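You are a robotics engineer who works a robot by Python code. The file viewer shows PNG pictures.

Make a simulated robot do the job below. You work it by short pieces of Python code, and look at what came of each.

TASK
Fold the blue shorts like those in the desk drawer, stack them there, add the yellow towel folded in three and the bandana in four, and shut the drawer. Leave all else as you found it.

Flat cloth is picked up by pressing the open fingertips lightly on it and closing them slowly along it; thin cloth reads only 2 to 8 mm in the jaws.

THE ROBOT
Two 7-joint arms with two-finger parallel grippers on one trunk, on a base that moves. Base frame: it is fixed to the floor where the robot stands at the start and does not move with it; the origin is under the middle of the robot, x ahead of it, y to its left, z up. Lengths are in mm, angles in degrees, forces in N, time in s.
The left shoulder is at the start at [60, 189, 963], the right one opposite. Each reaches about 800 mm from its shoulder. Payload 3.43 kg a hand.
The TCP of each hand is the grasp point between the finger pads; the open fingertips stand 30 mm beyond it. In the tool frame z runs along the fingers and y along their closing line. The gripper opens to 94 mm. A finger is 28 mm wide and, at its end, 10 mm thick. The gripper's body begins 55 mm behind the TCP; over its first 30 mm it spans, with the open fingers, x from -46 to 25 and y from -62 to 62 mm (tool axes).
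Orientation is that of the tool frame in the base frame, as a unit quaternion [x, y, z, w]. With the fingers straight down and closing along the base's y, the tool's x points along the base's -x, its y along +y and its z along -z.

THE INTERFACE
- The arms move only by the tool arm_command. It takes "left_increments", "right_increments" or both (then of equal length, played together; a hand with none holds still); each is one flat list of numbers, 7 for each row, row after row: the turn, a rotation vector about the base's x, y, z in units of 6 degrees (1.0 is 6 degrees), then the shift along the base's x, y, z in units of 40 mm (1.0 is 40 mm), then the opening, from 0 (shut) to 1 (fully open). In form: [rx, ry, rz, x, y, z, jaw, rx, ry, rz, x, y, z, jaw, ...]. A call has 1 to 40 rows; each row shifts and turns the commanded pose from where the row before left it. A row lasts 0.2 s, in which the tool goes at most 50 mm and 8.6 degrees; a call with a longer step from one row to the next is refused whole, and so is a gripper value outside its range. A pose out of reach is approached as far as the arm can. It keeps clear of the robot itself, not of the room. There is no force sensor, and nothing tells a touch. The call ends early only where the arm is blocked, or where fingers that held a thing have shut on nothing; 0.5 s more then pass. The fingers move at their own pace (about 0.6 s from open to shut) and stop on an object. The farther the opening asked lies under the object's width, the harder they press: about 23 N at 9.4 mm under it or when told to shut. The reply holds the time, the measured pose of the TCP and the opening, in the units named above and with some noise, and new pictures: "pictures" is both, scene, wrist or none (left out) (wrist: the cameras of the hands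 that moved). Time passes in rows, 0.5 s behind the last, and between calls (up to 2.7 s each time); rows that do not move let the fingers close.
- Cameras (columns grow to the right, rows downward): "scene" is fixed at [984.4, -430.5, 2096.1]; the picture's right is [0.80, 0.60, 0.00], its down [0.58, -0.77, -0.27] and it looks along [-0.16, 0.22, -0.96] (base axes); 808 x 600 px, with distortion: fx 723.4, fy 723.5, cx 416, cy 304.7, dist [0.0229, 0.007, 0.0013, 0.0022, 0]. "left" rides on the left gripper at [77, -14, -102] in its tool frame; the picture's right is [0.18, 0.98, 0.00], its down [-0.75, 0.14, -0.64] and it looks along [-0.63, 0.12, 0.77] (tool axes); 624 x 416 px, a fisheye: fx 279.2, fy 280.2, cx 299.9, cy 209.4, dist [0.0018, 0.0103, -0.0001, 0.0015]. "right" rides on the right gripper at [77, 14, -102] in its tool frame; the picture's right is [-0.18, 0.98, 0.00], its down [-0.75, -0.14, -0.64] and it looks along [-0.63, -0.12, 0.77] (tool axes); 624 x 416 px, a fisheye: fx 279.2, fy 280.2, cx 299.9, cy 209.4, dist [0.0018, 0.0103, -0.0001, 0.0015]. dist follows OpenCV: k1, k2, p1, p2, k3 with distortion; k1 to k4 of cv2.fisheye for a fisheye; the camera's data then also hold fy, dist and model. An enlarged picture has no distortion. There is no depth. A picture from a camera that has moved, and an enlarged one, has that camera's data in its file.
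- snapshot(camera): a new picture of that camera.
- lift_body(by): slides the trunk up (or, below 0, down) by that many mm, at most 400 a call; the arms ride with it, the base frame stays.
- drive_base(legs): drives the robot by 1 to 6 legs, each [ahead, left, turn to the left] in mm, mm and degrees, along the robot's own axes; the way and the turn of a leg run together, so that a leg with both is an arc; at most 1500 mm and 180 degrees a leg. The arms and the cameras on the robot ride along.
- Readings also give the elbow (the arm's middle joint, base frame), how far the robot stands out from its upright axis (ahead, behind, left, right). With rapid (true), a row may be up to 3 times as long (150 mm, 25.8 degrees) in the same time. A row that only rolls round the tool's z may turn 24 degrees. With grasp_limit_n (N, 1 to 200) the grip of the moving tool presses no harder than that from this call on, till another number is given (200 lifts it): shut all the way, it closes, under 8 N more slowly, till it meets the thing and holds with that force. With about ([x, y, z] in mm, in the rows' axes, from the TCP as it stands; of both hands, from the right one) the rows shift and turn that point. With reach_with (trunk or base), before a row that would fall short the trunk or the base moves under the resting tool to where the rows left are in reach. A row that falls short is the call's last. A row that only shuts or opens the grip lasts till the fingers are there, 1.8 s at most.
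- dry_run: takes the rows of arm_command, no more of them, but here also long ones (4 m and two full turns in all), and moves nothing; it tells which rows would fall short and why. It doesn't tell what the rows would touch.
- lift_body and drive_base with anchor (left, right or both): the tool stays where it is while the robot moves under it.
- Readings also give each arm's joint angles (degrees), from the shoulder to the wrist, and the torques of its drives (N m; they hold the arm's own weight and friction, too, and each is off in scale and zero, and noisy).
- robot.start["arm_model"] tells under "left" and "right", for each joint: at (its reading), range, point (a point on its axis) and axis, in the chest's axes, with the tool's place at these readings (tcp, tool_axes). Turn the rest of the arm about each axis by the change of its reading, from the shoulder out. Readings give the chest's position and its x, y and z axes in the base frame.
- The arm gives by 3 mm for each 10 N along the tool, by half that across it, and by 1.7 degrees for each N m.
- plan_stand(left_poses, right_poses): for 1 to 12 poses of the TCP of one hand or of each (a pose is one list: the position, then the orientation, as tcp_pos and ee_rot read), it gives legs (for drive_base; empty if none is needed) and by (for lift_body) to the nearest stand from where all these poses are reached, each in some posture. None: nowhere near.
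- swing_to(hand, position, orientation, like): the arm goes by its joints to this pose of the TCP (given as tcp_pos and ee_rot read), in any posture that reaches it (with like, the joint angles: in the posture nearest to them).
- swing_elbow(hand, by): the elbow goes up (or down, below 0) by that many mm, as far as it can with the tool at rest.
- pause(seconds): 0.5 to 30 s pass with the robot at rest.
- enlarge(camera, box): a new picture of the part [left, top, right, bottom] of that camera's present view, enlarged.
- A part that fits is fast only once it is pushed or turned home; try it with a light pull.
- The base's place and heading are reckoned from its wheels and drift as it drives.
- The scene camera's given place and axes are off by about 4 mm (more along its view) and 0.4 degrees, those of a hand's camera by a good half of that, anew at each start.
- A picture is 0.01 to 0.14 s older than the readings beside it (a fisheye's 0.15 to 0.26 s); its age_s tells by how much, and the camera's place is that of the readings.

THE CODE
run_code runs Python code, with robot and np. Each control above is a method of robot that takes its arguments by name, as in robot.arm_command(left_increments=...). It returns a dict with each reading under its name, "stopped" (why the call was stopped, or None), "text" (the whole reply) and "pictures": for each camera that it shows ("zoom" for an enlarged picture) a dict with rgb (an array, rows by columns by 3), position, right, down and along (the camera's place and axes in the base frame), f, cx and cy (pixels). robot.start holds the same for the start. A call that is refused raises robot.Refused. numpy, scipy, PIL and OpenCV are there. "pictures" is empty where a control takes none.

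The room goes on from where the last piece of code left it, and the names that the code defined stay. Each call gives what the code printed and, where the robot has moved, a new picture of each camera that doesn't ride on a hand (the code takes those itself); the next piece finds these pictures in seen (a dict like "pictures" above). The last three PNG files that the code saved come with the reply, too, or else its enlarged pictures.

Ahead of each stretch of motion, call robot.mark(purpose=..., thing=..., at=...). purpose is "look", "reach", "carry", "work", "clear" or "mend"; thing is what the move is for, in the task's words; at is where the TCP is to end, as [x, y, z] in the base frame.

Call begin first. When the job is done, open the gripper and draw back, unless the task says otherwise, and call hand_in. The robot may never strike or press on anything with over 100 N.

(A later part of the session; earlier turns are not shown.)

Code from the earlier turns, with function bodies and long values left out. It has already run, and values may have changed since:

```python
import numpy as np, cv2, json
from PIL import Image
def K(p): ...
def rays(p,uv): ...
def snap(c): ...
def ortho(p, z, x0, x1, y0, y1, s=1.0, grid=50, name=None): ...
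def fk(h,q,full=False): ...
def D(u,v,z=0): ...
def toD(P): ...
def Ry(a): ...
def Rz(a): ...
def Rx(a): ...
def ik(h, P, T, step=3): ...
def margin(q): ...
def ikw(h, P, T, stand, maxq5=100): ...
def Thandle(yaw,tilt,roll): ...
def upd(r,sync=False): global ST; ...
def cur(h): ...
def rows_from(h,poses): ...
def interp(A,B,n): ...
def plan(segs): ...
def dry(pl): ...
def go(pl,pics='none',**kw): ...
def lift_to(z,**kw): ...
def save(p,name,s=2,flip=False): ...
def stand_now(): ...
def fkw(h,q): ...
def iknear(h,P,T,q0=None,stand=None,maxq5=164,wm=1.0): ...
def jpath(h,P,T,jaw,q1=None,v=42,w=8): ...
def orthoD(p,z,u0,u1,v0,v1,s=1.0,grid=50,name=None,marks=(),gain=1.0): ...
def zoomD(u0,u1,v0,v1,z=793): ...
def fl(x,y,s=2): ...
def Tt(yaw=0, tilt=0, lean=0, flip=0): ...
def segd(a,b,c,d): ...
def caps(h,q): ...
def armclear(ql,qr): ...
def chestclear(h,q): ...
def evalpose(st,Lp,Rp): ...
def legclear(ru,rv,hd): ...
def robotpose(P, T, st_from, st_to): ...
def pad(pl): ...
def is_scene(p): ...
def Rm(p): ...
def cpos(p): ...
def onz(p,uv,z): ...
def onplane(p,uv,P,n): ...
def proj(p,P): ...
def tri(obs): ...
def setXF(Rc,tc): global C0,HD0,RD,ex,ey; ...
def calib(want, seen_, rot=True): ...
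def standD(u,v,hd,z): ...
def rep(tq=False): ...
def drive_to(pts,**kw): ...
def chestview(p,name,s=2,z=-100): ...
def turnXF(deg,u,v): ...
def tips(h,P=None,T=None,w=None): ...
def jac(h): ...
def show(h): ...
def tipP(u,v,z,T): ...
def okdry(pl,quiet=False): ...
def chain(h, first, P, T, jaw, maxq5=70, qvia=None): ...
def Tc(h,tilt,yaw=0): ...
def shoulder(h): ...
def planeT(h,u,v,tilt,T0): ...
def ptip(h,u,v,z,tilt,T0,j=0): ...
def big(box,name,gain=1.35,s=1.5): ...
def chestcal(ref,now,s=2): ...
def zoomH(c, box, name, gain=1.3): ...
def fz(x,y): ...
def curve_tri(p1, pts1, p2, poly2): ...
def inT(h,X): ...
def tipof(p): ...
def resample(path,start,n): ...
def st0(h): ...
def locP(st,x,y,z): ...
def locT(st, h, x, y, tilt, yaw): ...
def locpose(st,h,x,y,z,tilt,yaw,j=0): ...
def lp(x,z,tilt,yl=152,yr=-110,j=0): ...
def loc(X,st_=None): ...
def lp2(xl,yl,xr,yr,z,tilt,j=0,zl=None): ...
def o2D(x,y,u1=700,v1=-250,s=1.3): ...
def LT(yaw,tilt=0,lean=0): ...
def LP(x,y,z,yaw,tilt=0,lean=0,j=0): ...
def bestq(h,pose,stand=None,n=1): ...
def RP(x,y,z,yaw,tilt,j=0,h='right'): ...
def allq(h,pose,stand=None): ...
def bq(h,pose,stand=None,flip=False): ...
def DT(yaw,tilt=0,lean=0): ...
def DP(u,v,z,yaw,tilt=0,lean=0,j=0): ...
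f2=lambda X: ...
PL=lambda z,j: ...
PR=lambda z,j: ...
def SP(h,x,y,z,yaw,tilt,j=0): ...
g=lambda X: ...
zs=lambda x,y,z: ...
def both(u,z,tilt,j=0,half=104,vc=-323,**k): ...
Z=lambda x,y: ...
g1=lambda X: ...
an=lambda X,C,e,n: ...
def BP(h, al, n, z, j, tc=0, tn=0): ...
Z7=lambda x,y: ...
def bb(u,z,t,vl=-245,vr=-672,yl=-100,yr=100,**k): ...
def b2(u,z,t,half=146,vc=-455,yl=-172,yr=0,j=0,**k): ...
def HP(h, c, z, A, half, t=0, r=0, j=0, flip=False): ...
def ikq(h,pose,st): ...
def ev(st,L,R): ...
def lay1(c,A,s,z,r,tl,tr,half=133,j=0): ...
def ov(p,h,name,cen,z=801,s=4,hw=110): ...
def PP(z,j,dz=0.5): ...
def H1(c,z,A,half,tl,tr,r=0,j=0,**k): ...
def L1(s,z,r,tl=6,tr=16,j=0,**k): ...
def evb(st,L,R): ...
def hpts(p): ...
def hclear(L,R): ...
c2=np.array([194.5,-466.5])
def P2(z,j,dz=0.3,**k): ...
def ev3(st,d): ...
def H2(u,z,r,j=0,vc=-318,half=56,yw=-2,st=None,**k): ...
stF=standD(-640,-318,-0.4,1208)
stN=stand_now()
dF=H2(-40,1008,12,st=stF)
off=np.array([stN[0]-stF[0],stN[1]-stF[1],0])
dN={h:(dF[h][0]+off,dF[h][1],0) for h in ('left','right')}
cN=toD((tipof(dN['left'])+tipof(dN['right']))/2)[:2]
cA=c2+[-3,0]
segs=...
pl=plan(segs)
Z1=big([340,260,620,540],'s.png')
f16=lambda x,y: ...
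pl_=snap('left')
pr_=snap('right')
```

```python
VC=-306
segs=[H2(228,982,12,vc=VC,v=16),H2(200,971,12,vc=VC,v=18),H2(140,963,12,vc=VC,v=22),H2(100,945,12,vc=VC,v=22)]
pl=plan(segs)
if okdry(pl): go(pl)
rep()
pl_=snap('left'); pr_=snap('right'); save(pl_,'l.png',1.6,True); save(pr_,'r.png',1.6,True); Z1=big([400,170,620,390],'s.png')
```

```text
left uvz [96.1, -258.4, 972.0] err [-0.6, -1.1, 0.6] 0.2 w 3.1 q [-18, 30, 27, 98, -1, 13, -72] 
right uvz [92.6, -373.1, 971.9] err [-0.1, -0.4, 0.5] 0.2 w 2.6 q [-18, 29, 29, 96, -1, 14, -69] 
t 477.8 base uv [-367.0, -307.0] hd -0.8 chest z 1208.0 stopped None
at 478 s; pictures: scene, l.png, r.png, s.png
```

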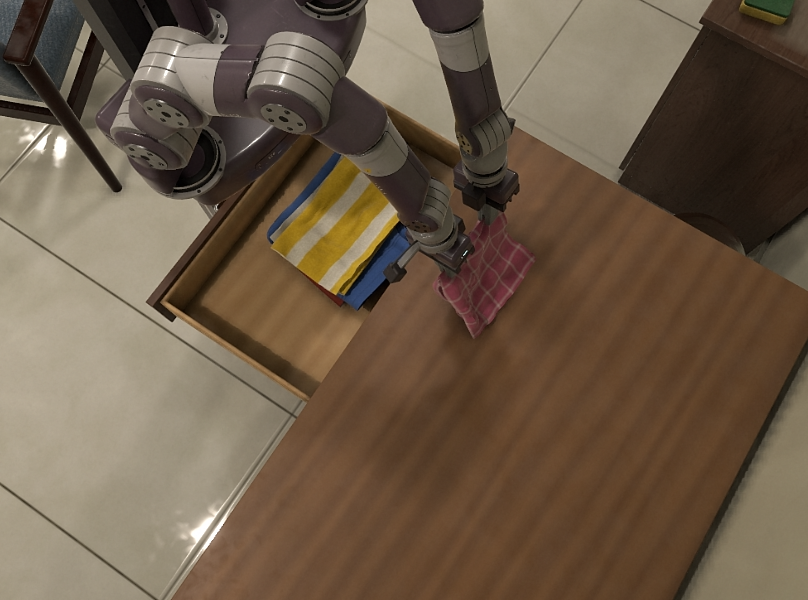

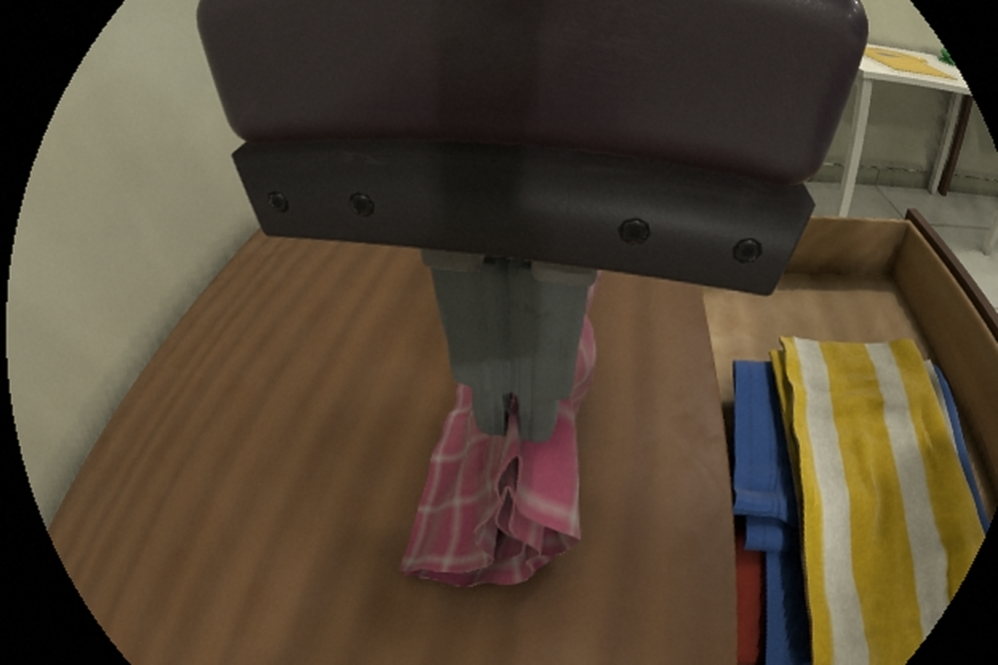

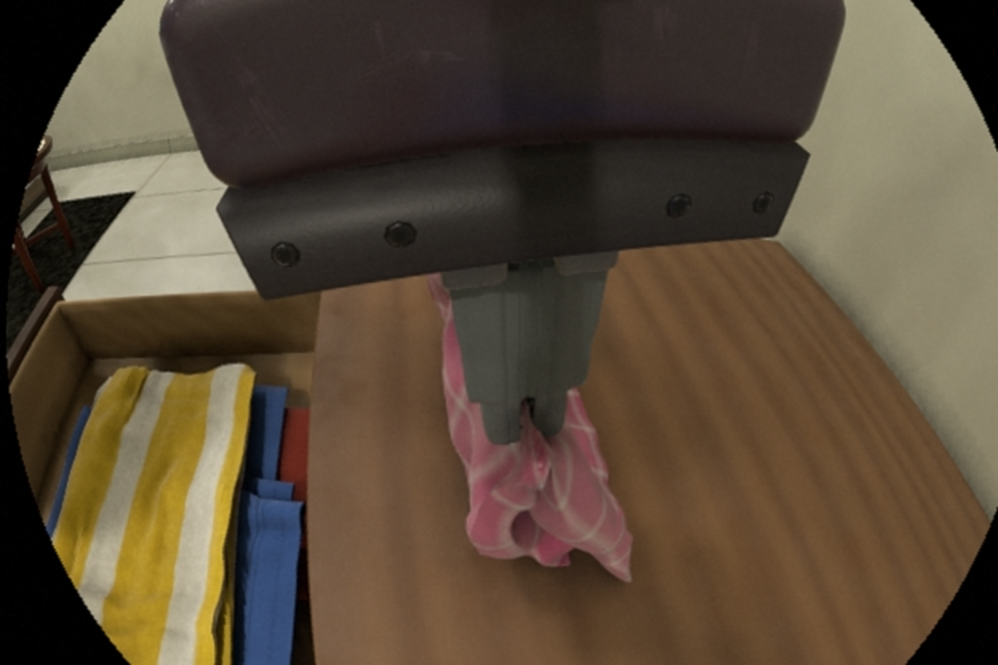

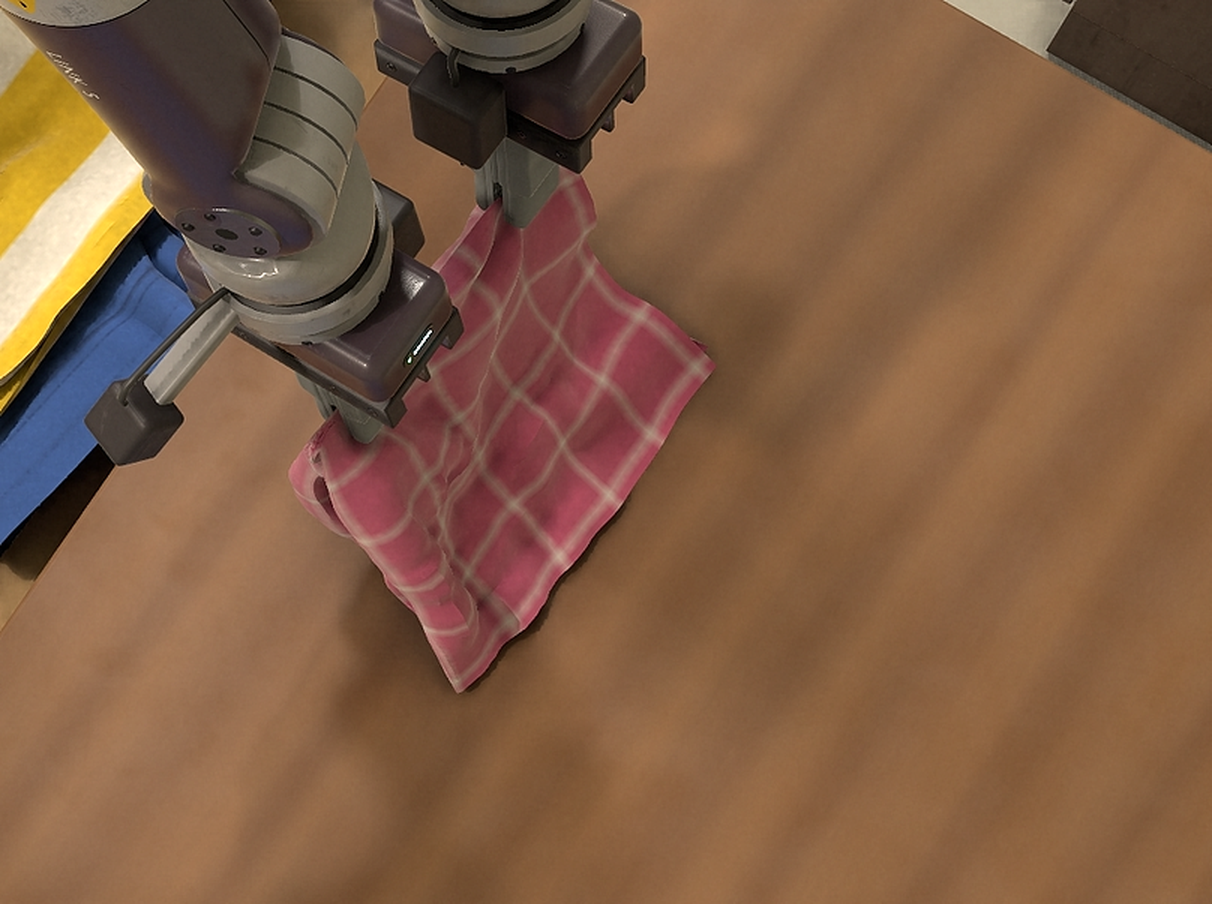

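```python
ZA=zoomH('left',[440,420,820,800],'a.png',1.5); ZC=zoomH('right',[480,420,860,800],'c.png',1.4)
a=orthoD(pl_,725,-340,60,-540,-90,s=1.3,grid=0,gain=1.2); b=orthoD(pr_,725,-340,60,-540,-90,s=1.3,grid=0,gain=1.1)
orthoD(pl_,725,-340,60,-540,-90,s=1.3,name='o1.png',gain=1.2); orthoD(pr_,725,-340,60,-540,-90,s=1.3,name='o2.png',gain=1.1); ps=snap('scene'); orthoD(ps,725,-340,60,-540,-90,s=1.3,name='o3.png',gain=1.3)
ims=[np.array(Image.open(n)) for n in ('o1.png','o2.png','o3.png')]
Image.fromarray(np.hstack(ims)).save('o.png')
Image.open('a.png').save('a2.png'); Image.open('c.png').save('c2.png')
```

```text
at 478 s; pictures: o.png, a2.png, c2.png
```

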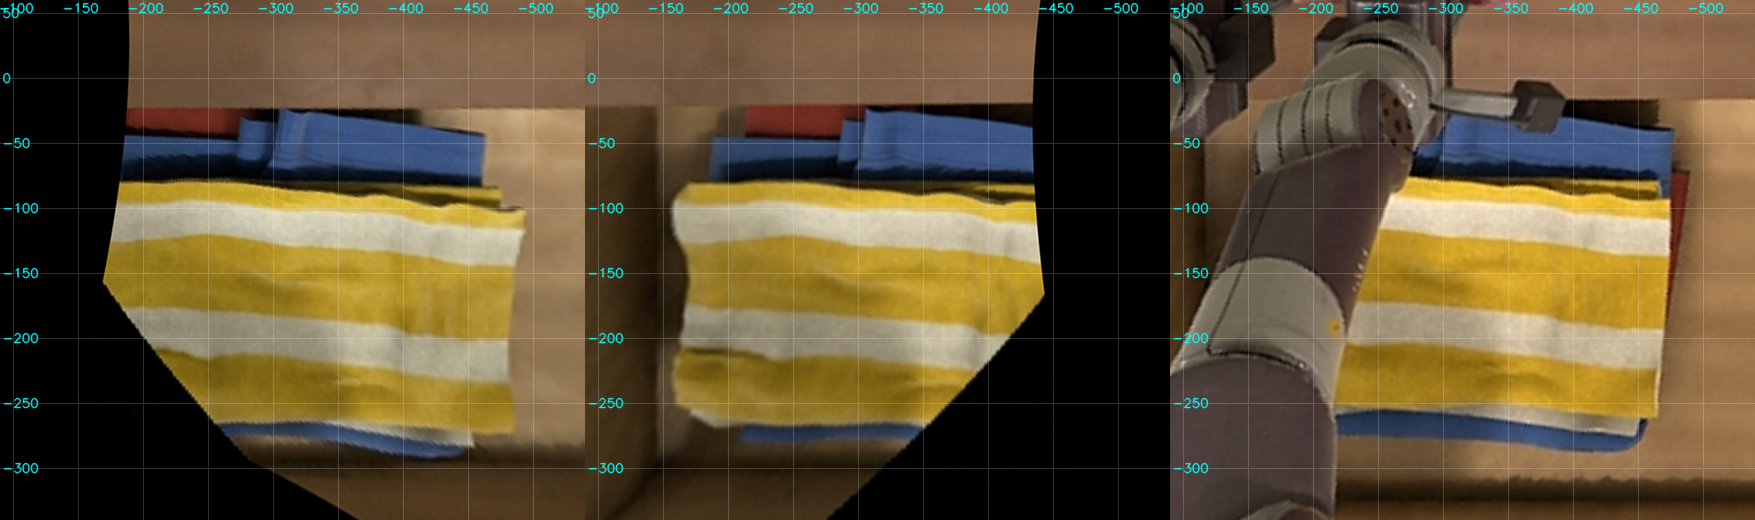

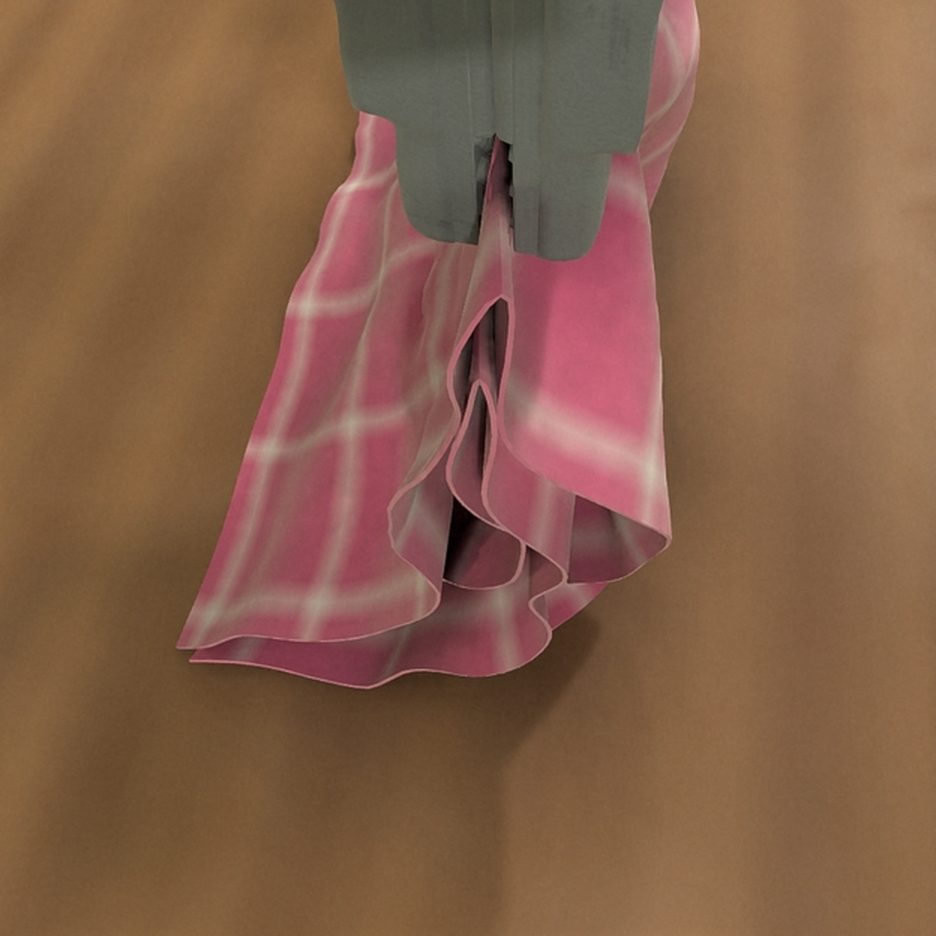

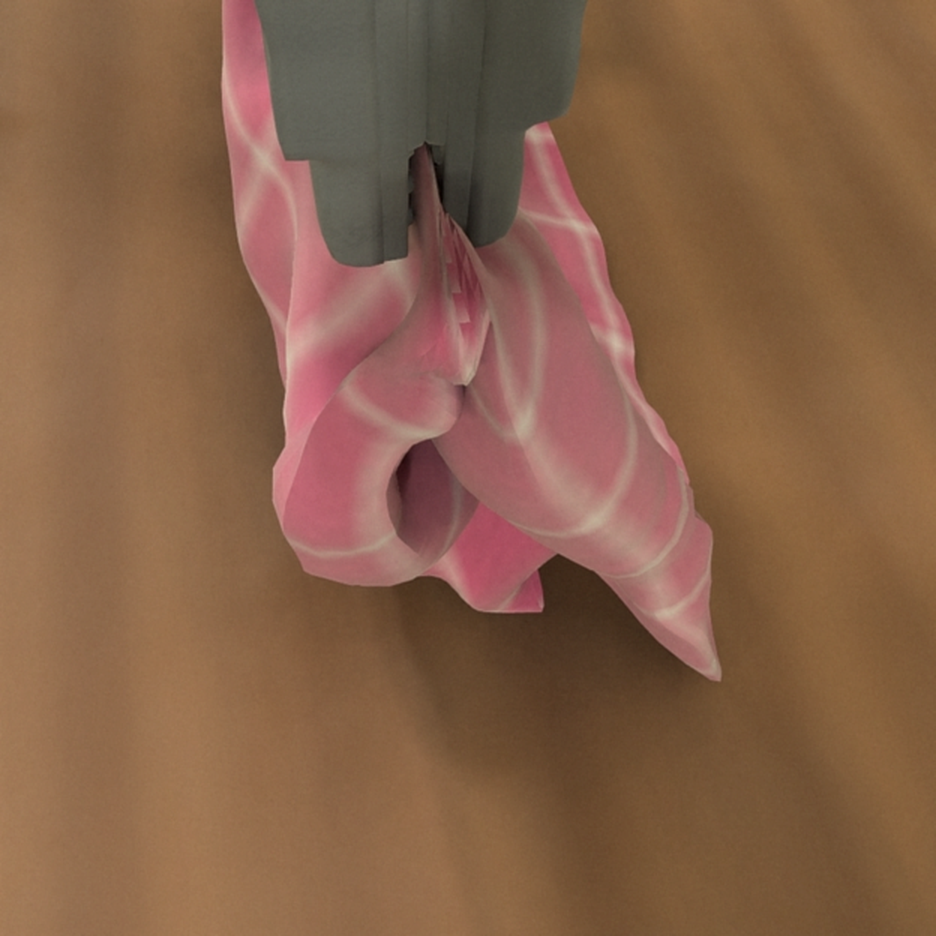

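```python
segs=[H2(62,908,13,vc=VC,v=18),H2(25,868,15,vc=VC,v=18),H2(0,842,16,vc=VC,v=18)]
for s in segs: print(ev3(stand_now(),s))
pl=plan(segs)
if okdry(pl): go(pl)
rep()
pl_=snap('left'); pr_=snap('right'); ZA=zoomH('left',[300,340,780,820],'a.png',1.5); ZC=zoomH('right',[500,340,980,820],'c.png',1.4); Z1=big([360,160,580,380],'s.png')
```

```text
(45, 44, 32, 160, [0, 3], [0, 3])
(44, 44, 36, 113, [0, -9], [0, -9])
(45, 45, 39, 86, [0, -18], [0, -18])
left uvz [-5.1, -252.9, 867.8] err [-0.2, -0.3, -0.2] 0.4 w 3.1 q [-23, 36, 43, 106, -1, -20, -67] 
right uvz [-9.0, -370.1, 867.5] err [-0.2, 0.4, -0.5] 0.4 w 2.6 q [-24, 34, 46, 103, 1, -19, -66] 
t 480.5 base uv [-367.0, -307.0] hd -0.8 chest z 1211.8 stopped None
at 481 s; pictures: scene, a.png, c.png, s.png
```

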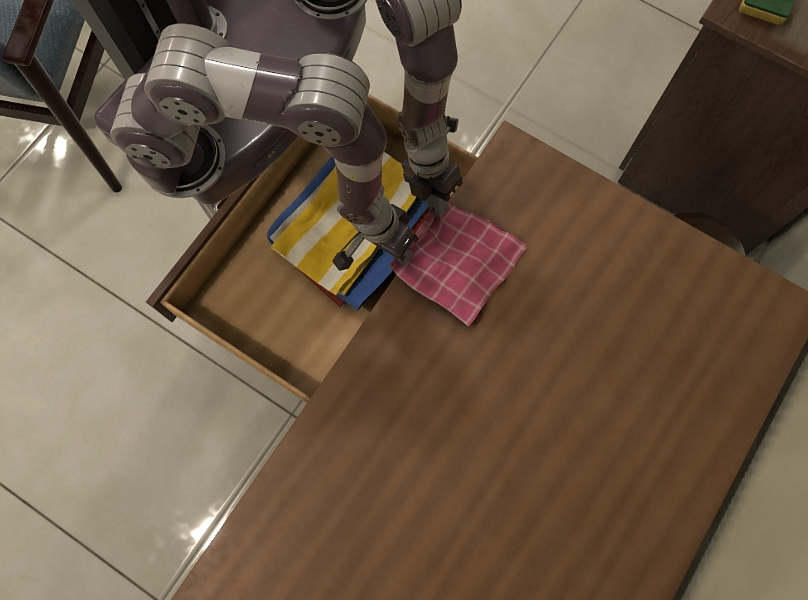

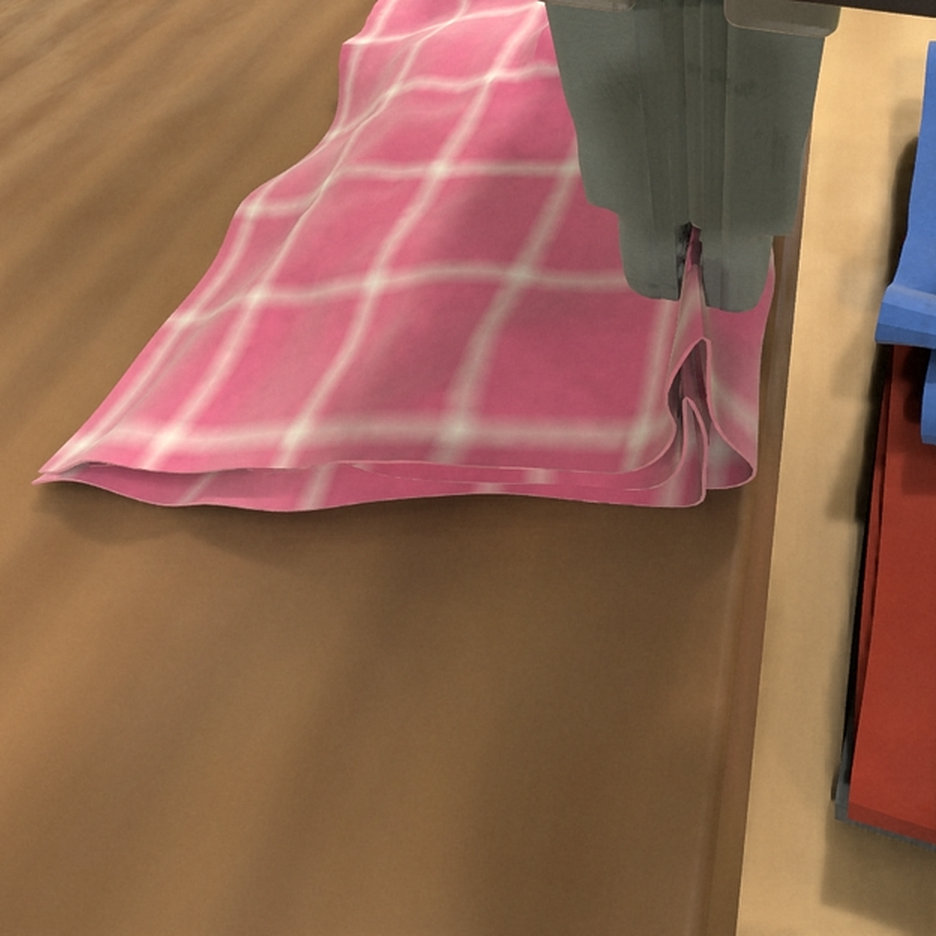

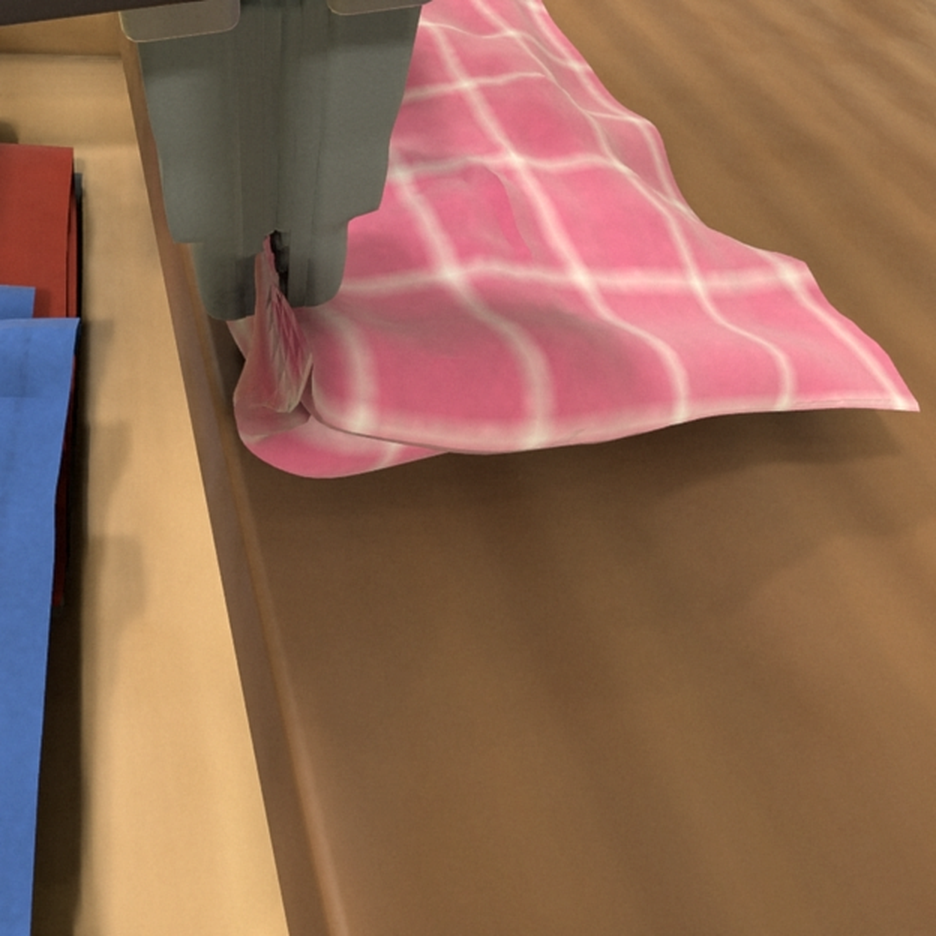

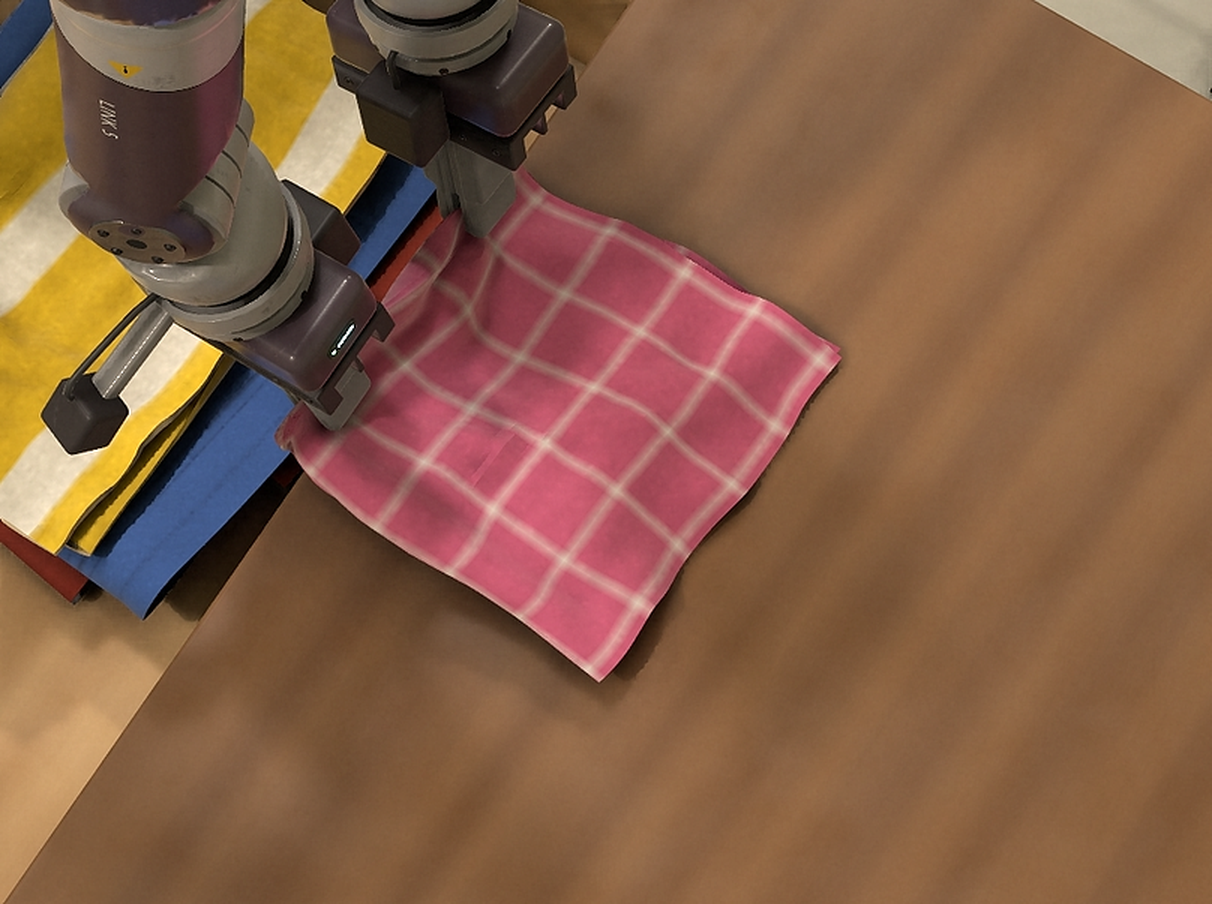

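```python
def T3(cam,a,b):
    X,e=tri([(cam,[fz(*a)]),(Z1,[Z(*b)])]); return g1(X).tolist(),e
for nm,cam,a,b in (('FR corner',ZC,(918,410),(600,681)),('far 2R',ZC,(795,271),(641,604)),('far 3R',ZC,(640,120),(681,548)),('R 2,2',ZC,(700,285),(566,560)),('R 2,3',ZC,(578,275),(496,512)),('R 2,4',ZC,(452,272),(424,463)),('R 3,2',ZC,(615,163),(618,491)),('R 3,3',ZC,(517,160),(546,442)),
    ('FL corner',ZA,(40,472),(838,348)),('far 2L',ZA,(178,322),(779,428)),('far 3L',ZA,(245,211),(735,489)),('L 2,2',ZA,(256,295),(711,377)),('L 2,3',ZA,(374,284),(642,330)),('L 2,4',ZA,(522,272),(565,295)),('L 3,3',ZA,(438,169),(596,388)),('L1,3',ZA,(295,438),(686,264))):
    print(nm,*T3(cam,a,b))
```

```text
FR corner [167.1, -405.9, 811.3] [0.4, 0.4]
far 2R [163.6, -365.5, 813.0] [0.3, 0.3]
far 3R [157.4, -318.0, 810.2] [15.8, 15.8]
R 2,2 [124.8, -367.8, 814.8] [0.5, 0.5]
R 2,3 [86.4, -365.5, 817.7] [0.9, 0.9]
R 2,4 [47.7, -365.8, 823.5] [0.5, 0.5]
R 3,2 [126.6, -325.9, 815.4] [1.3, 1.3]
R 3,3 [88.0, -326.6, 819.7] [0.1, 0.1]
FL corner [173.0, -212.8, 805.4] [3.3, 3.3]
far 2L [170.1, -258.4, 801.0] [2.4, 2.4]
far 3L [168.9, -296.0, 806.3] [2.1, 2.1]
L 2,2 [132.4, -259.0, 814.4] [2.2, 2.2]
L 2,3 [93.7, -258.9, 819.0] [3.0, 3.0]
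L 2,4 [54.7, -263.1, 818.4] [3.0, 3.0]
L 3,3 [91.1, -295.1, 821.9] [3.2, 3.2]
L1,3 [93.5, -220.3, 817.6] [3.3, 3.3]
at 481 s; pictures: none, as the robot has not moved
```

```python
stF=standD(-625,-305,-0.8,1211)
print(evb(stF,st0('left'),st0('right')))
r=drive_to([(-625,-305,None)],anchor='both'); rep()
pl_=snap('left'); pr_=snap('right'); save(pl_,'l.png',1.6,True); save(pr_,'r.png',1.6,True); save(snap('scene'),'s.png',1.6)
```

```text
(28, 28, 39, [-12, 72, 12, 54, 7, 26, -85], [-12, 71, 14, 53, 7, 26, -83])
left uvz [-4.6, -254.7, 867.8] err [0.0, 0.0, 0.0] 0.0 w 3.1 q [-17, 49, 26, 94, -21, -5, -54] 
right uvz [-8.3, -371.5, 867.4] err [0.0, 0.0, 0.0] 0.0 w 2.9 q [-18, 48, 29, 92, -22, -5, -49] 
t 483.1 base uv [-470.0, -304.0] hd -1.0 chest z 1211.8 stopped None
at 483 s; pictures: scene, l.png, r.png, s.png
```

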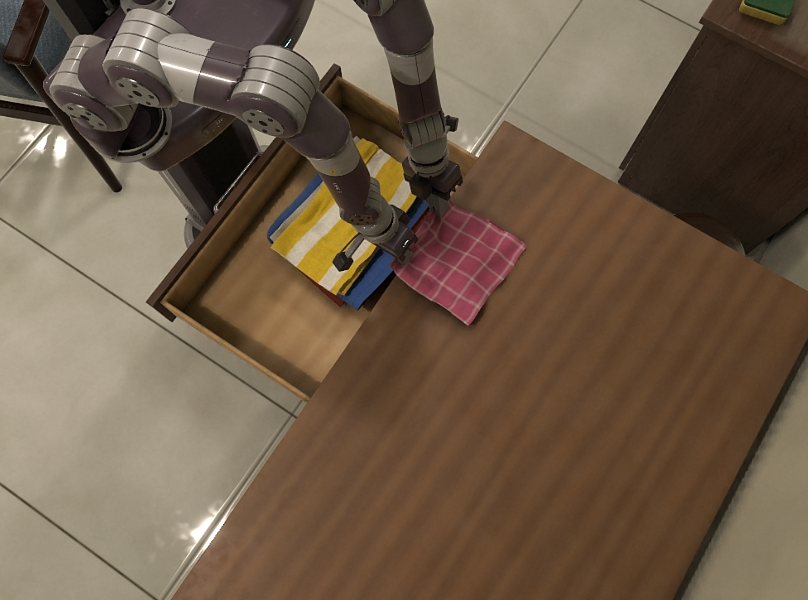

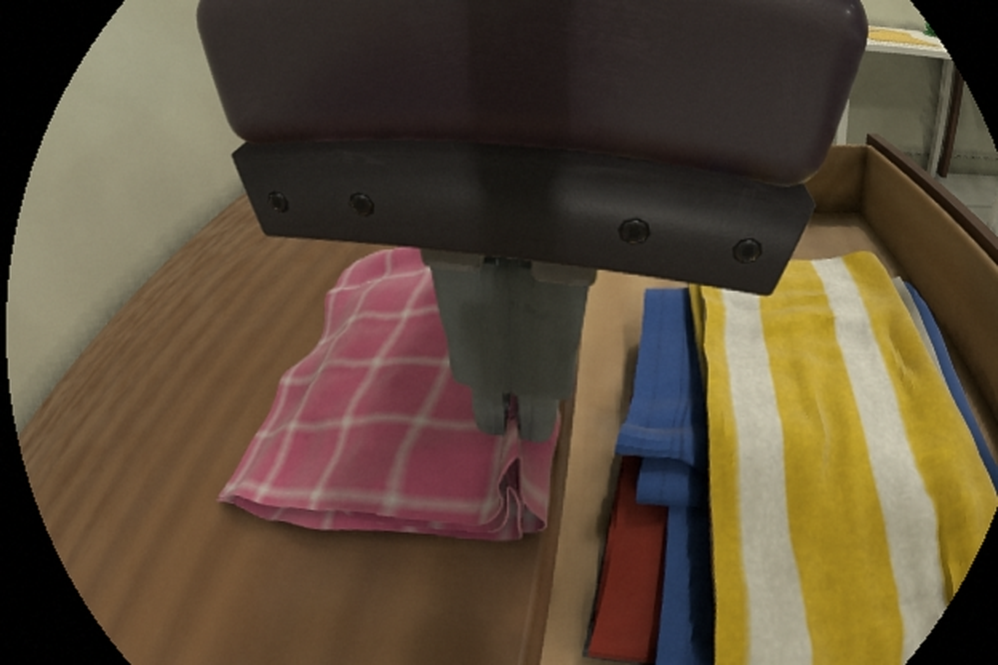

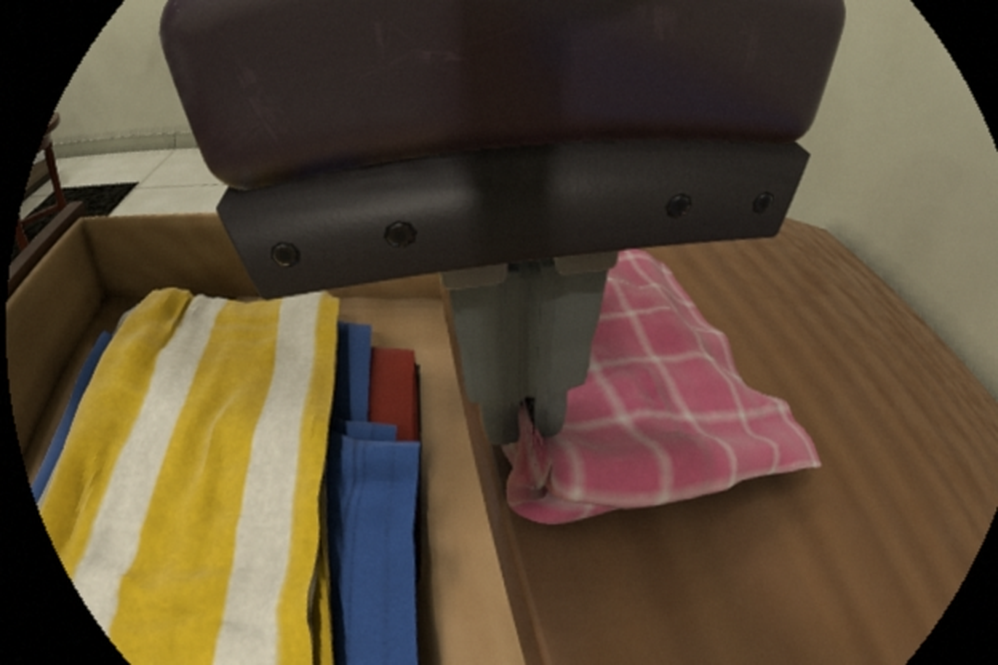

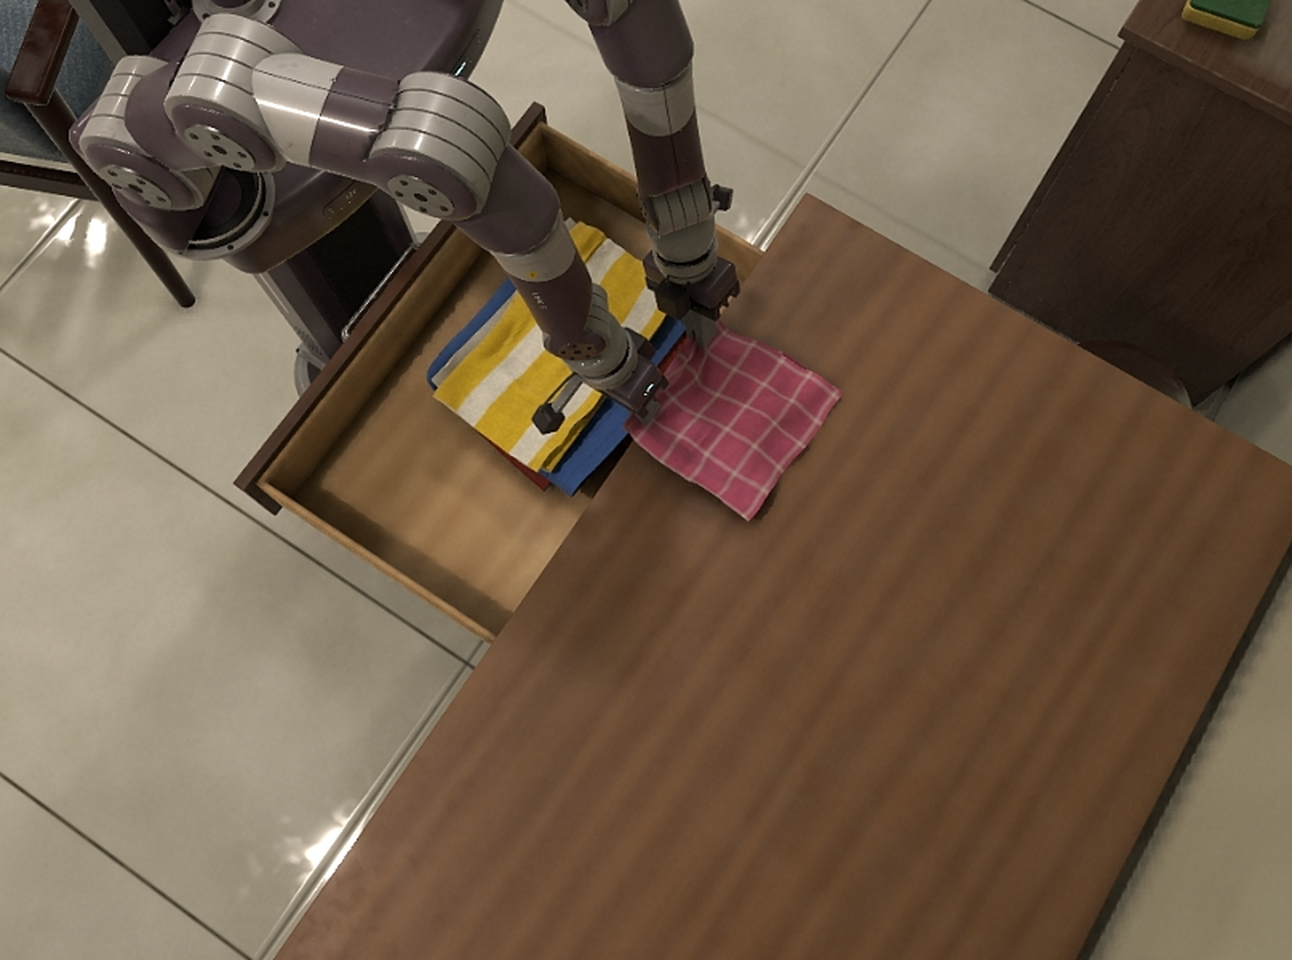

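```python
print(r['text'][:300])
stF=standD(-612,-300,-1.0,1211)
for u,z,rr,hf in ((-175,815,15,56),(-205,782,15,56),(-238,750,15,56),(-280,745,13,60)):
    print(u,ev3(stF,H2(u,z,rr,vc=VC,half=hf,st=stF)))
robot.mark(purpose='carry',thing='bandana',at=D(-245,-248,776).tolist())
r=drive_to([(-612,-300,None)]); rep()
pl_=snap('left'); pr_=snap('right'); save(pl_,'l.png',1.6,True); save(pr_,'r.png',1.6,True); Z1=big([260,110,500,350],'s.png')
```

```text
time: 483.1
left_tcp_pos: [723.0, -22.2, 867.8]
left_ee_rot: [0.736, 0.663, 0.047, 0.13]
left_grip_width: 3.1
left_joint angles: [-16.6, 48.6, 26.3, 94.2, -20.7, -5.4, -53.8]
left_joint torques: [1.93, -13.79, -6.8, -1.53, 0.2, 0.2, -0.12]
left_elbow: [592.1, 36.0, 1324.7]
right_tcp_pos: [711.8, -13
-175 (56, 56, 34, 155, [0, -9], [0, -9])
-205 (53, 53, 35, 131, [0, -17], [0, -17])
-238 (53, 54, 34, 104, [0, -23], [0, -23])
-280 (50, 51, 21, 71, [0, -27], [0, -27])
left uvz [-146.9, -253.3, 868.4] err [0.0, 0.0, 0.0] 0.0 w 3.1 q [-17, 48, 26, 94, -20, -5, -54] 
right uvz [-150.6, -369.2, 868.0] err [0.0, 0.0, 0.0] 0.0 w 2.6 q [-18, 47, 29, 92, -22, -5, -49] 
t 484.9 base uv [-612.0, -303.0] hd -1.2 chest z 1212.2 stopped None
at 485 s; pictures: scene, l.png, r.png, s.png
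```

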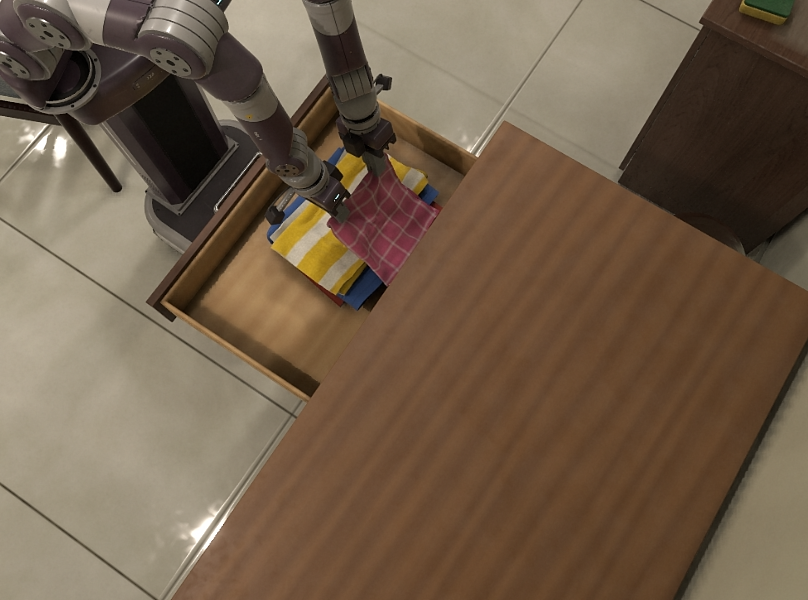

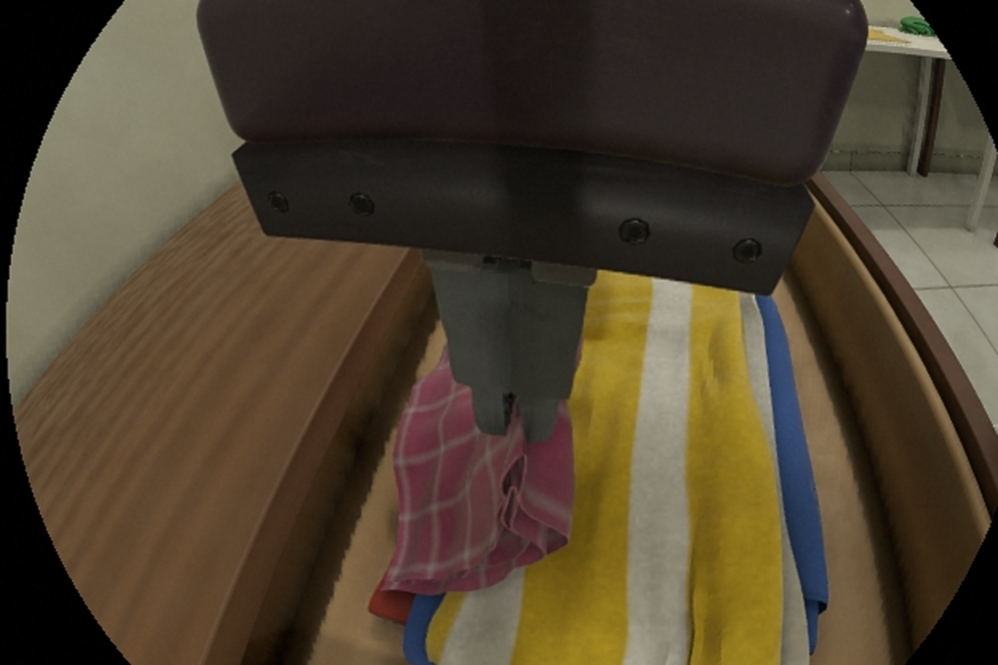

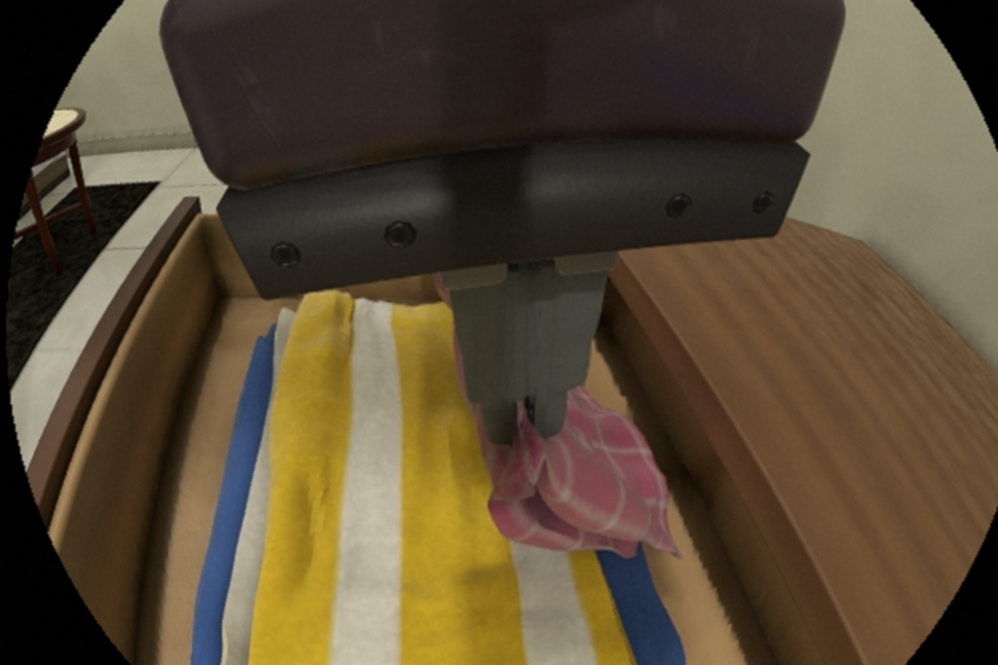

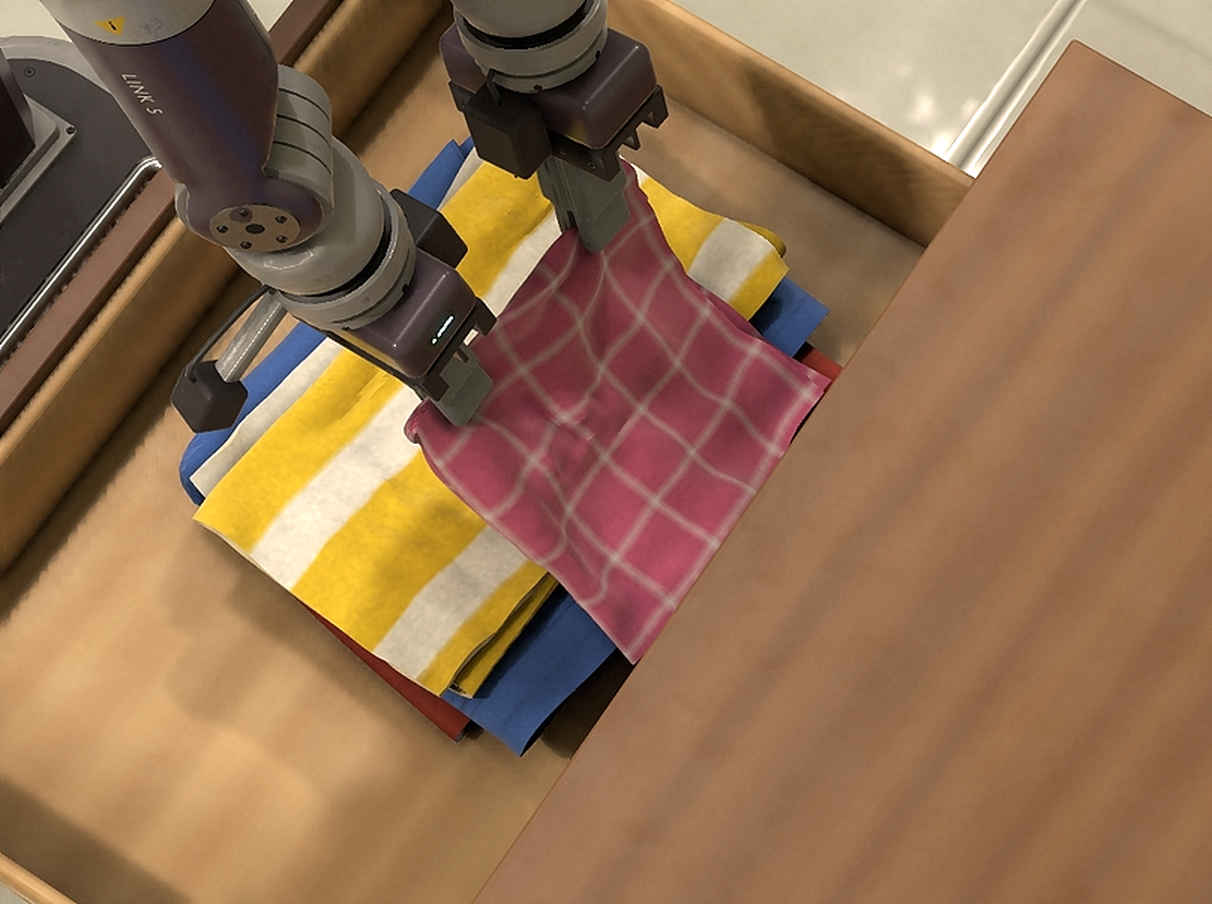

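```python
segs=[H2(-182,824,15,vc=VC,v=16),H2(-220,794,15,vc=VC,v=16),H2(-246,766,15,vc=VC,v=14)]
pl=plan(segs)
if okdry(pl): go(pl)
rep()
pl_=snap('left'); pr_=snap('right'); ZA=zoomH('left',[340,340,820,820],'a.png',1.5); ZC=zoomH('right',[460,340,940,820],'c.png',1.4); Z1=big([250,110,470,330],'s.png')
```

```text
left uvz [-249.5, -244.4, 792.1] err [0.9, -0.2, 0.0] 0.2 w 3.1 q [-22, 48, 46, 95, 0, -23, -69] 
right uvz [-254.1, -361.1, 791.3] err [0.3, 0.7, -0.8] 0.4 w 2.6 q [-25, 44, 54, 88, 1, -20, -65] 
t 487.3 base uv [-612.0, -303.0] hd -1.2 chest z 1201.0 stopped None
at 487 s; pictures: scene, a.png, c.png, s.png
```

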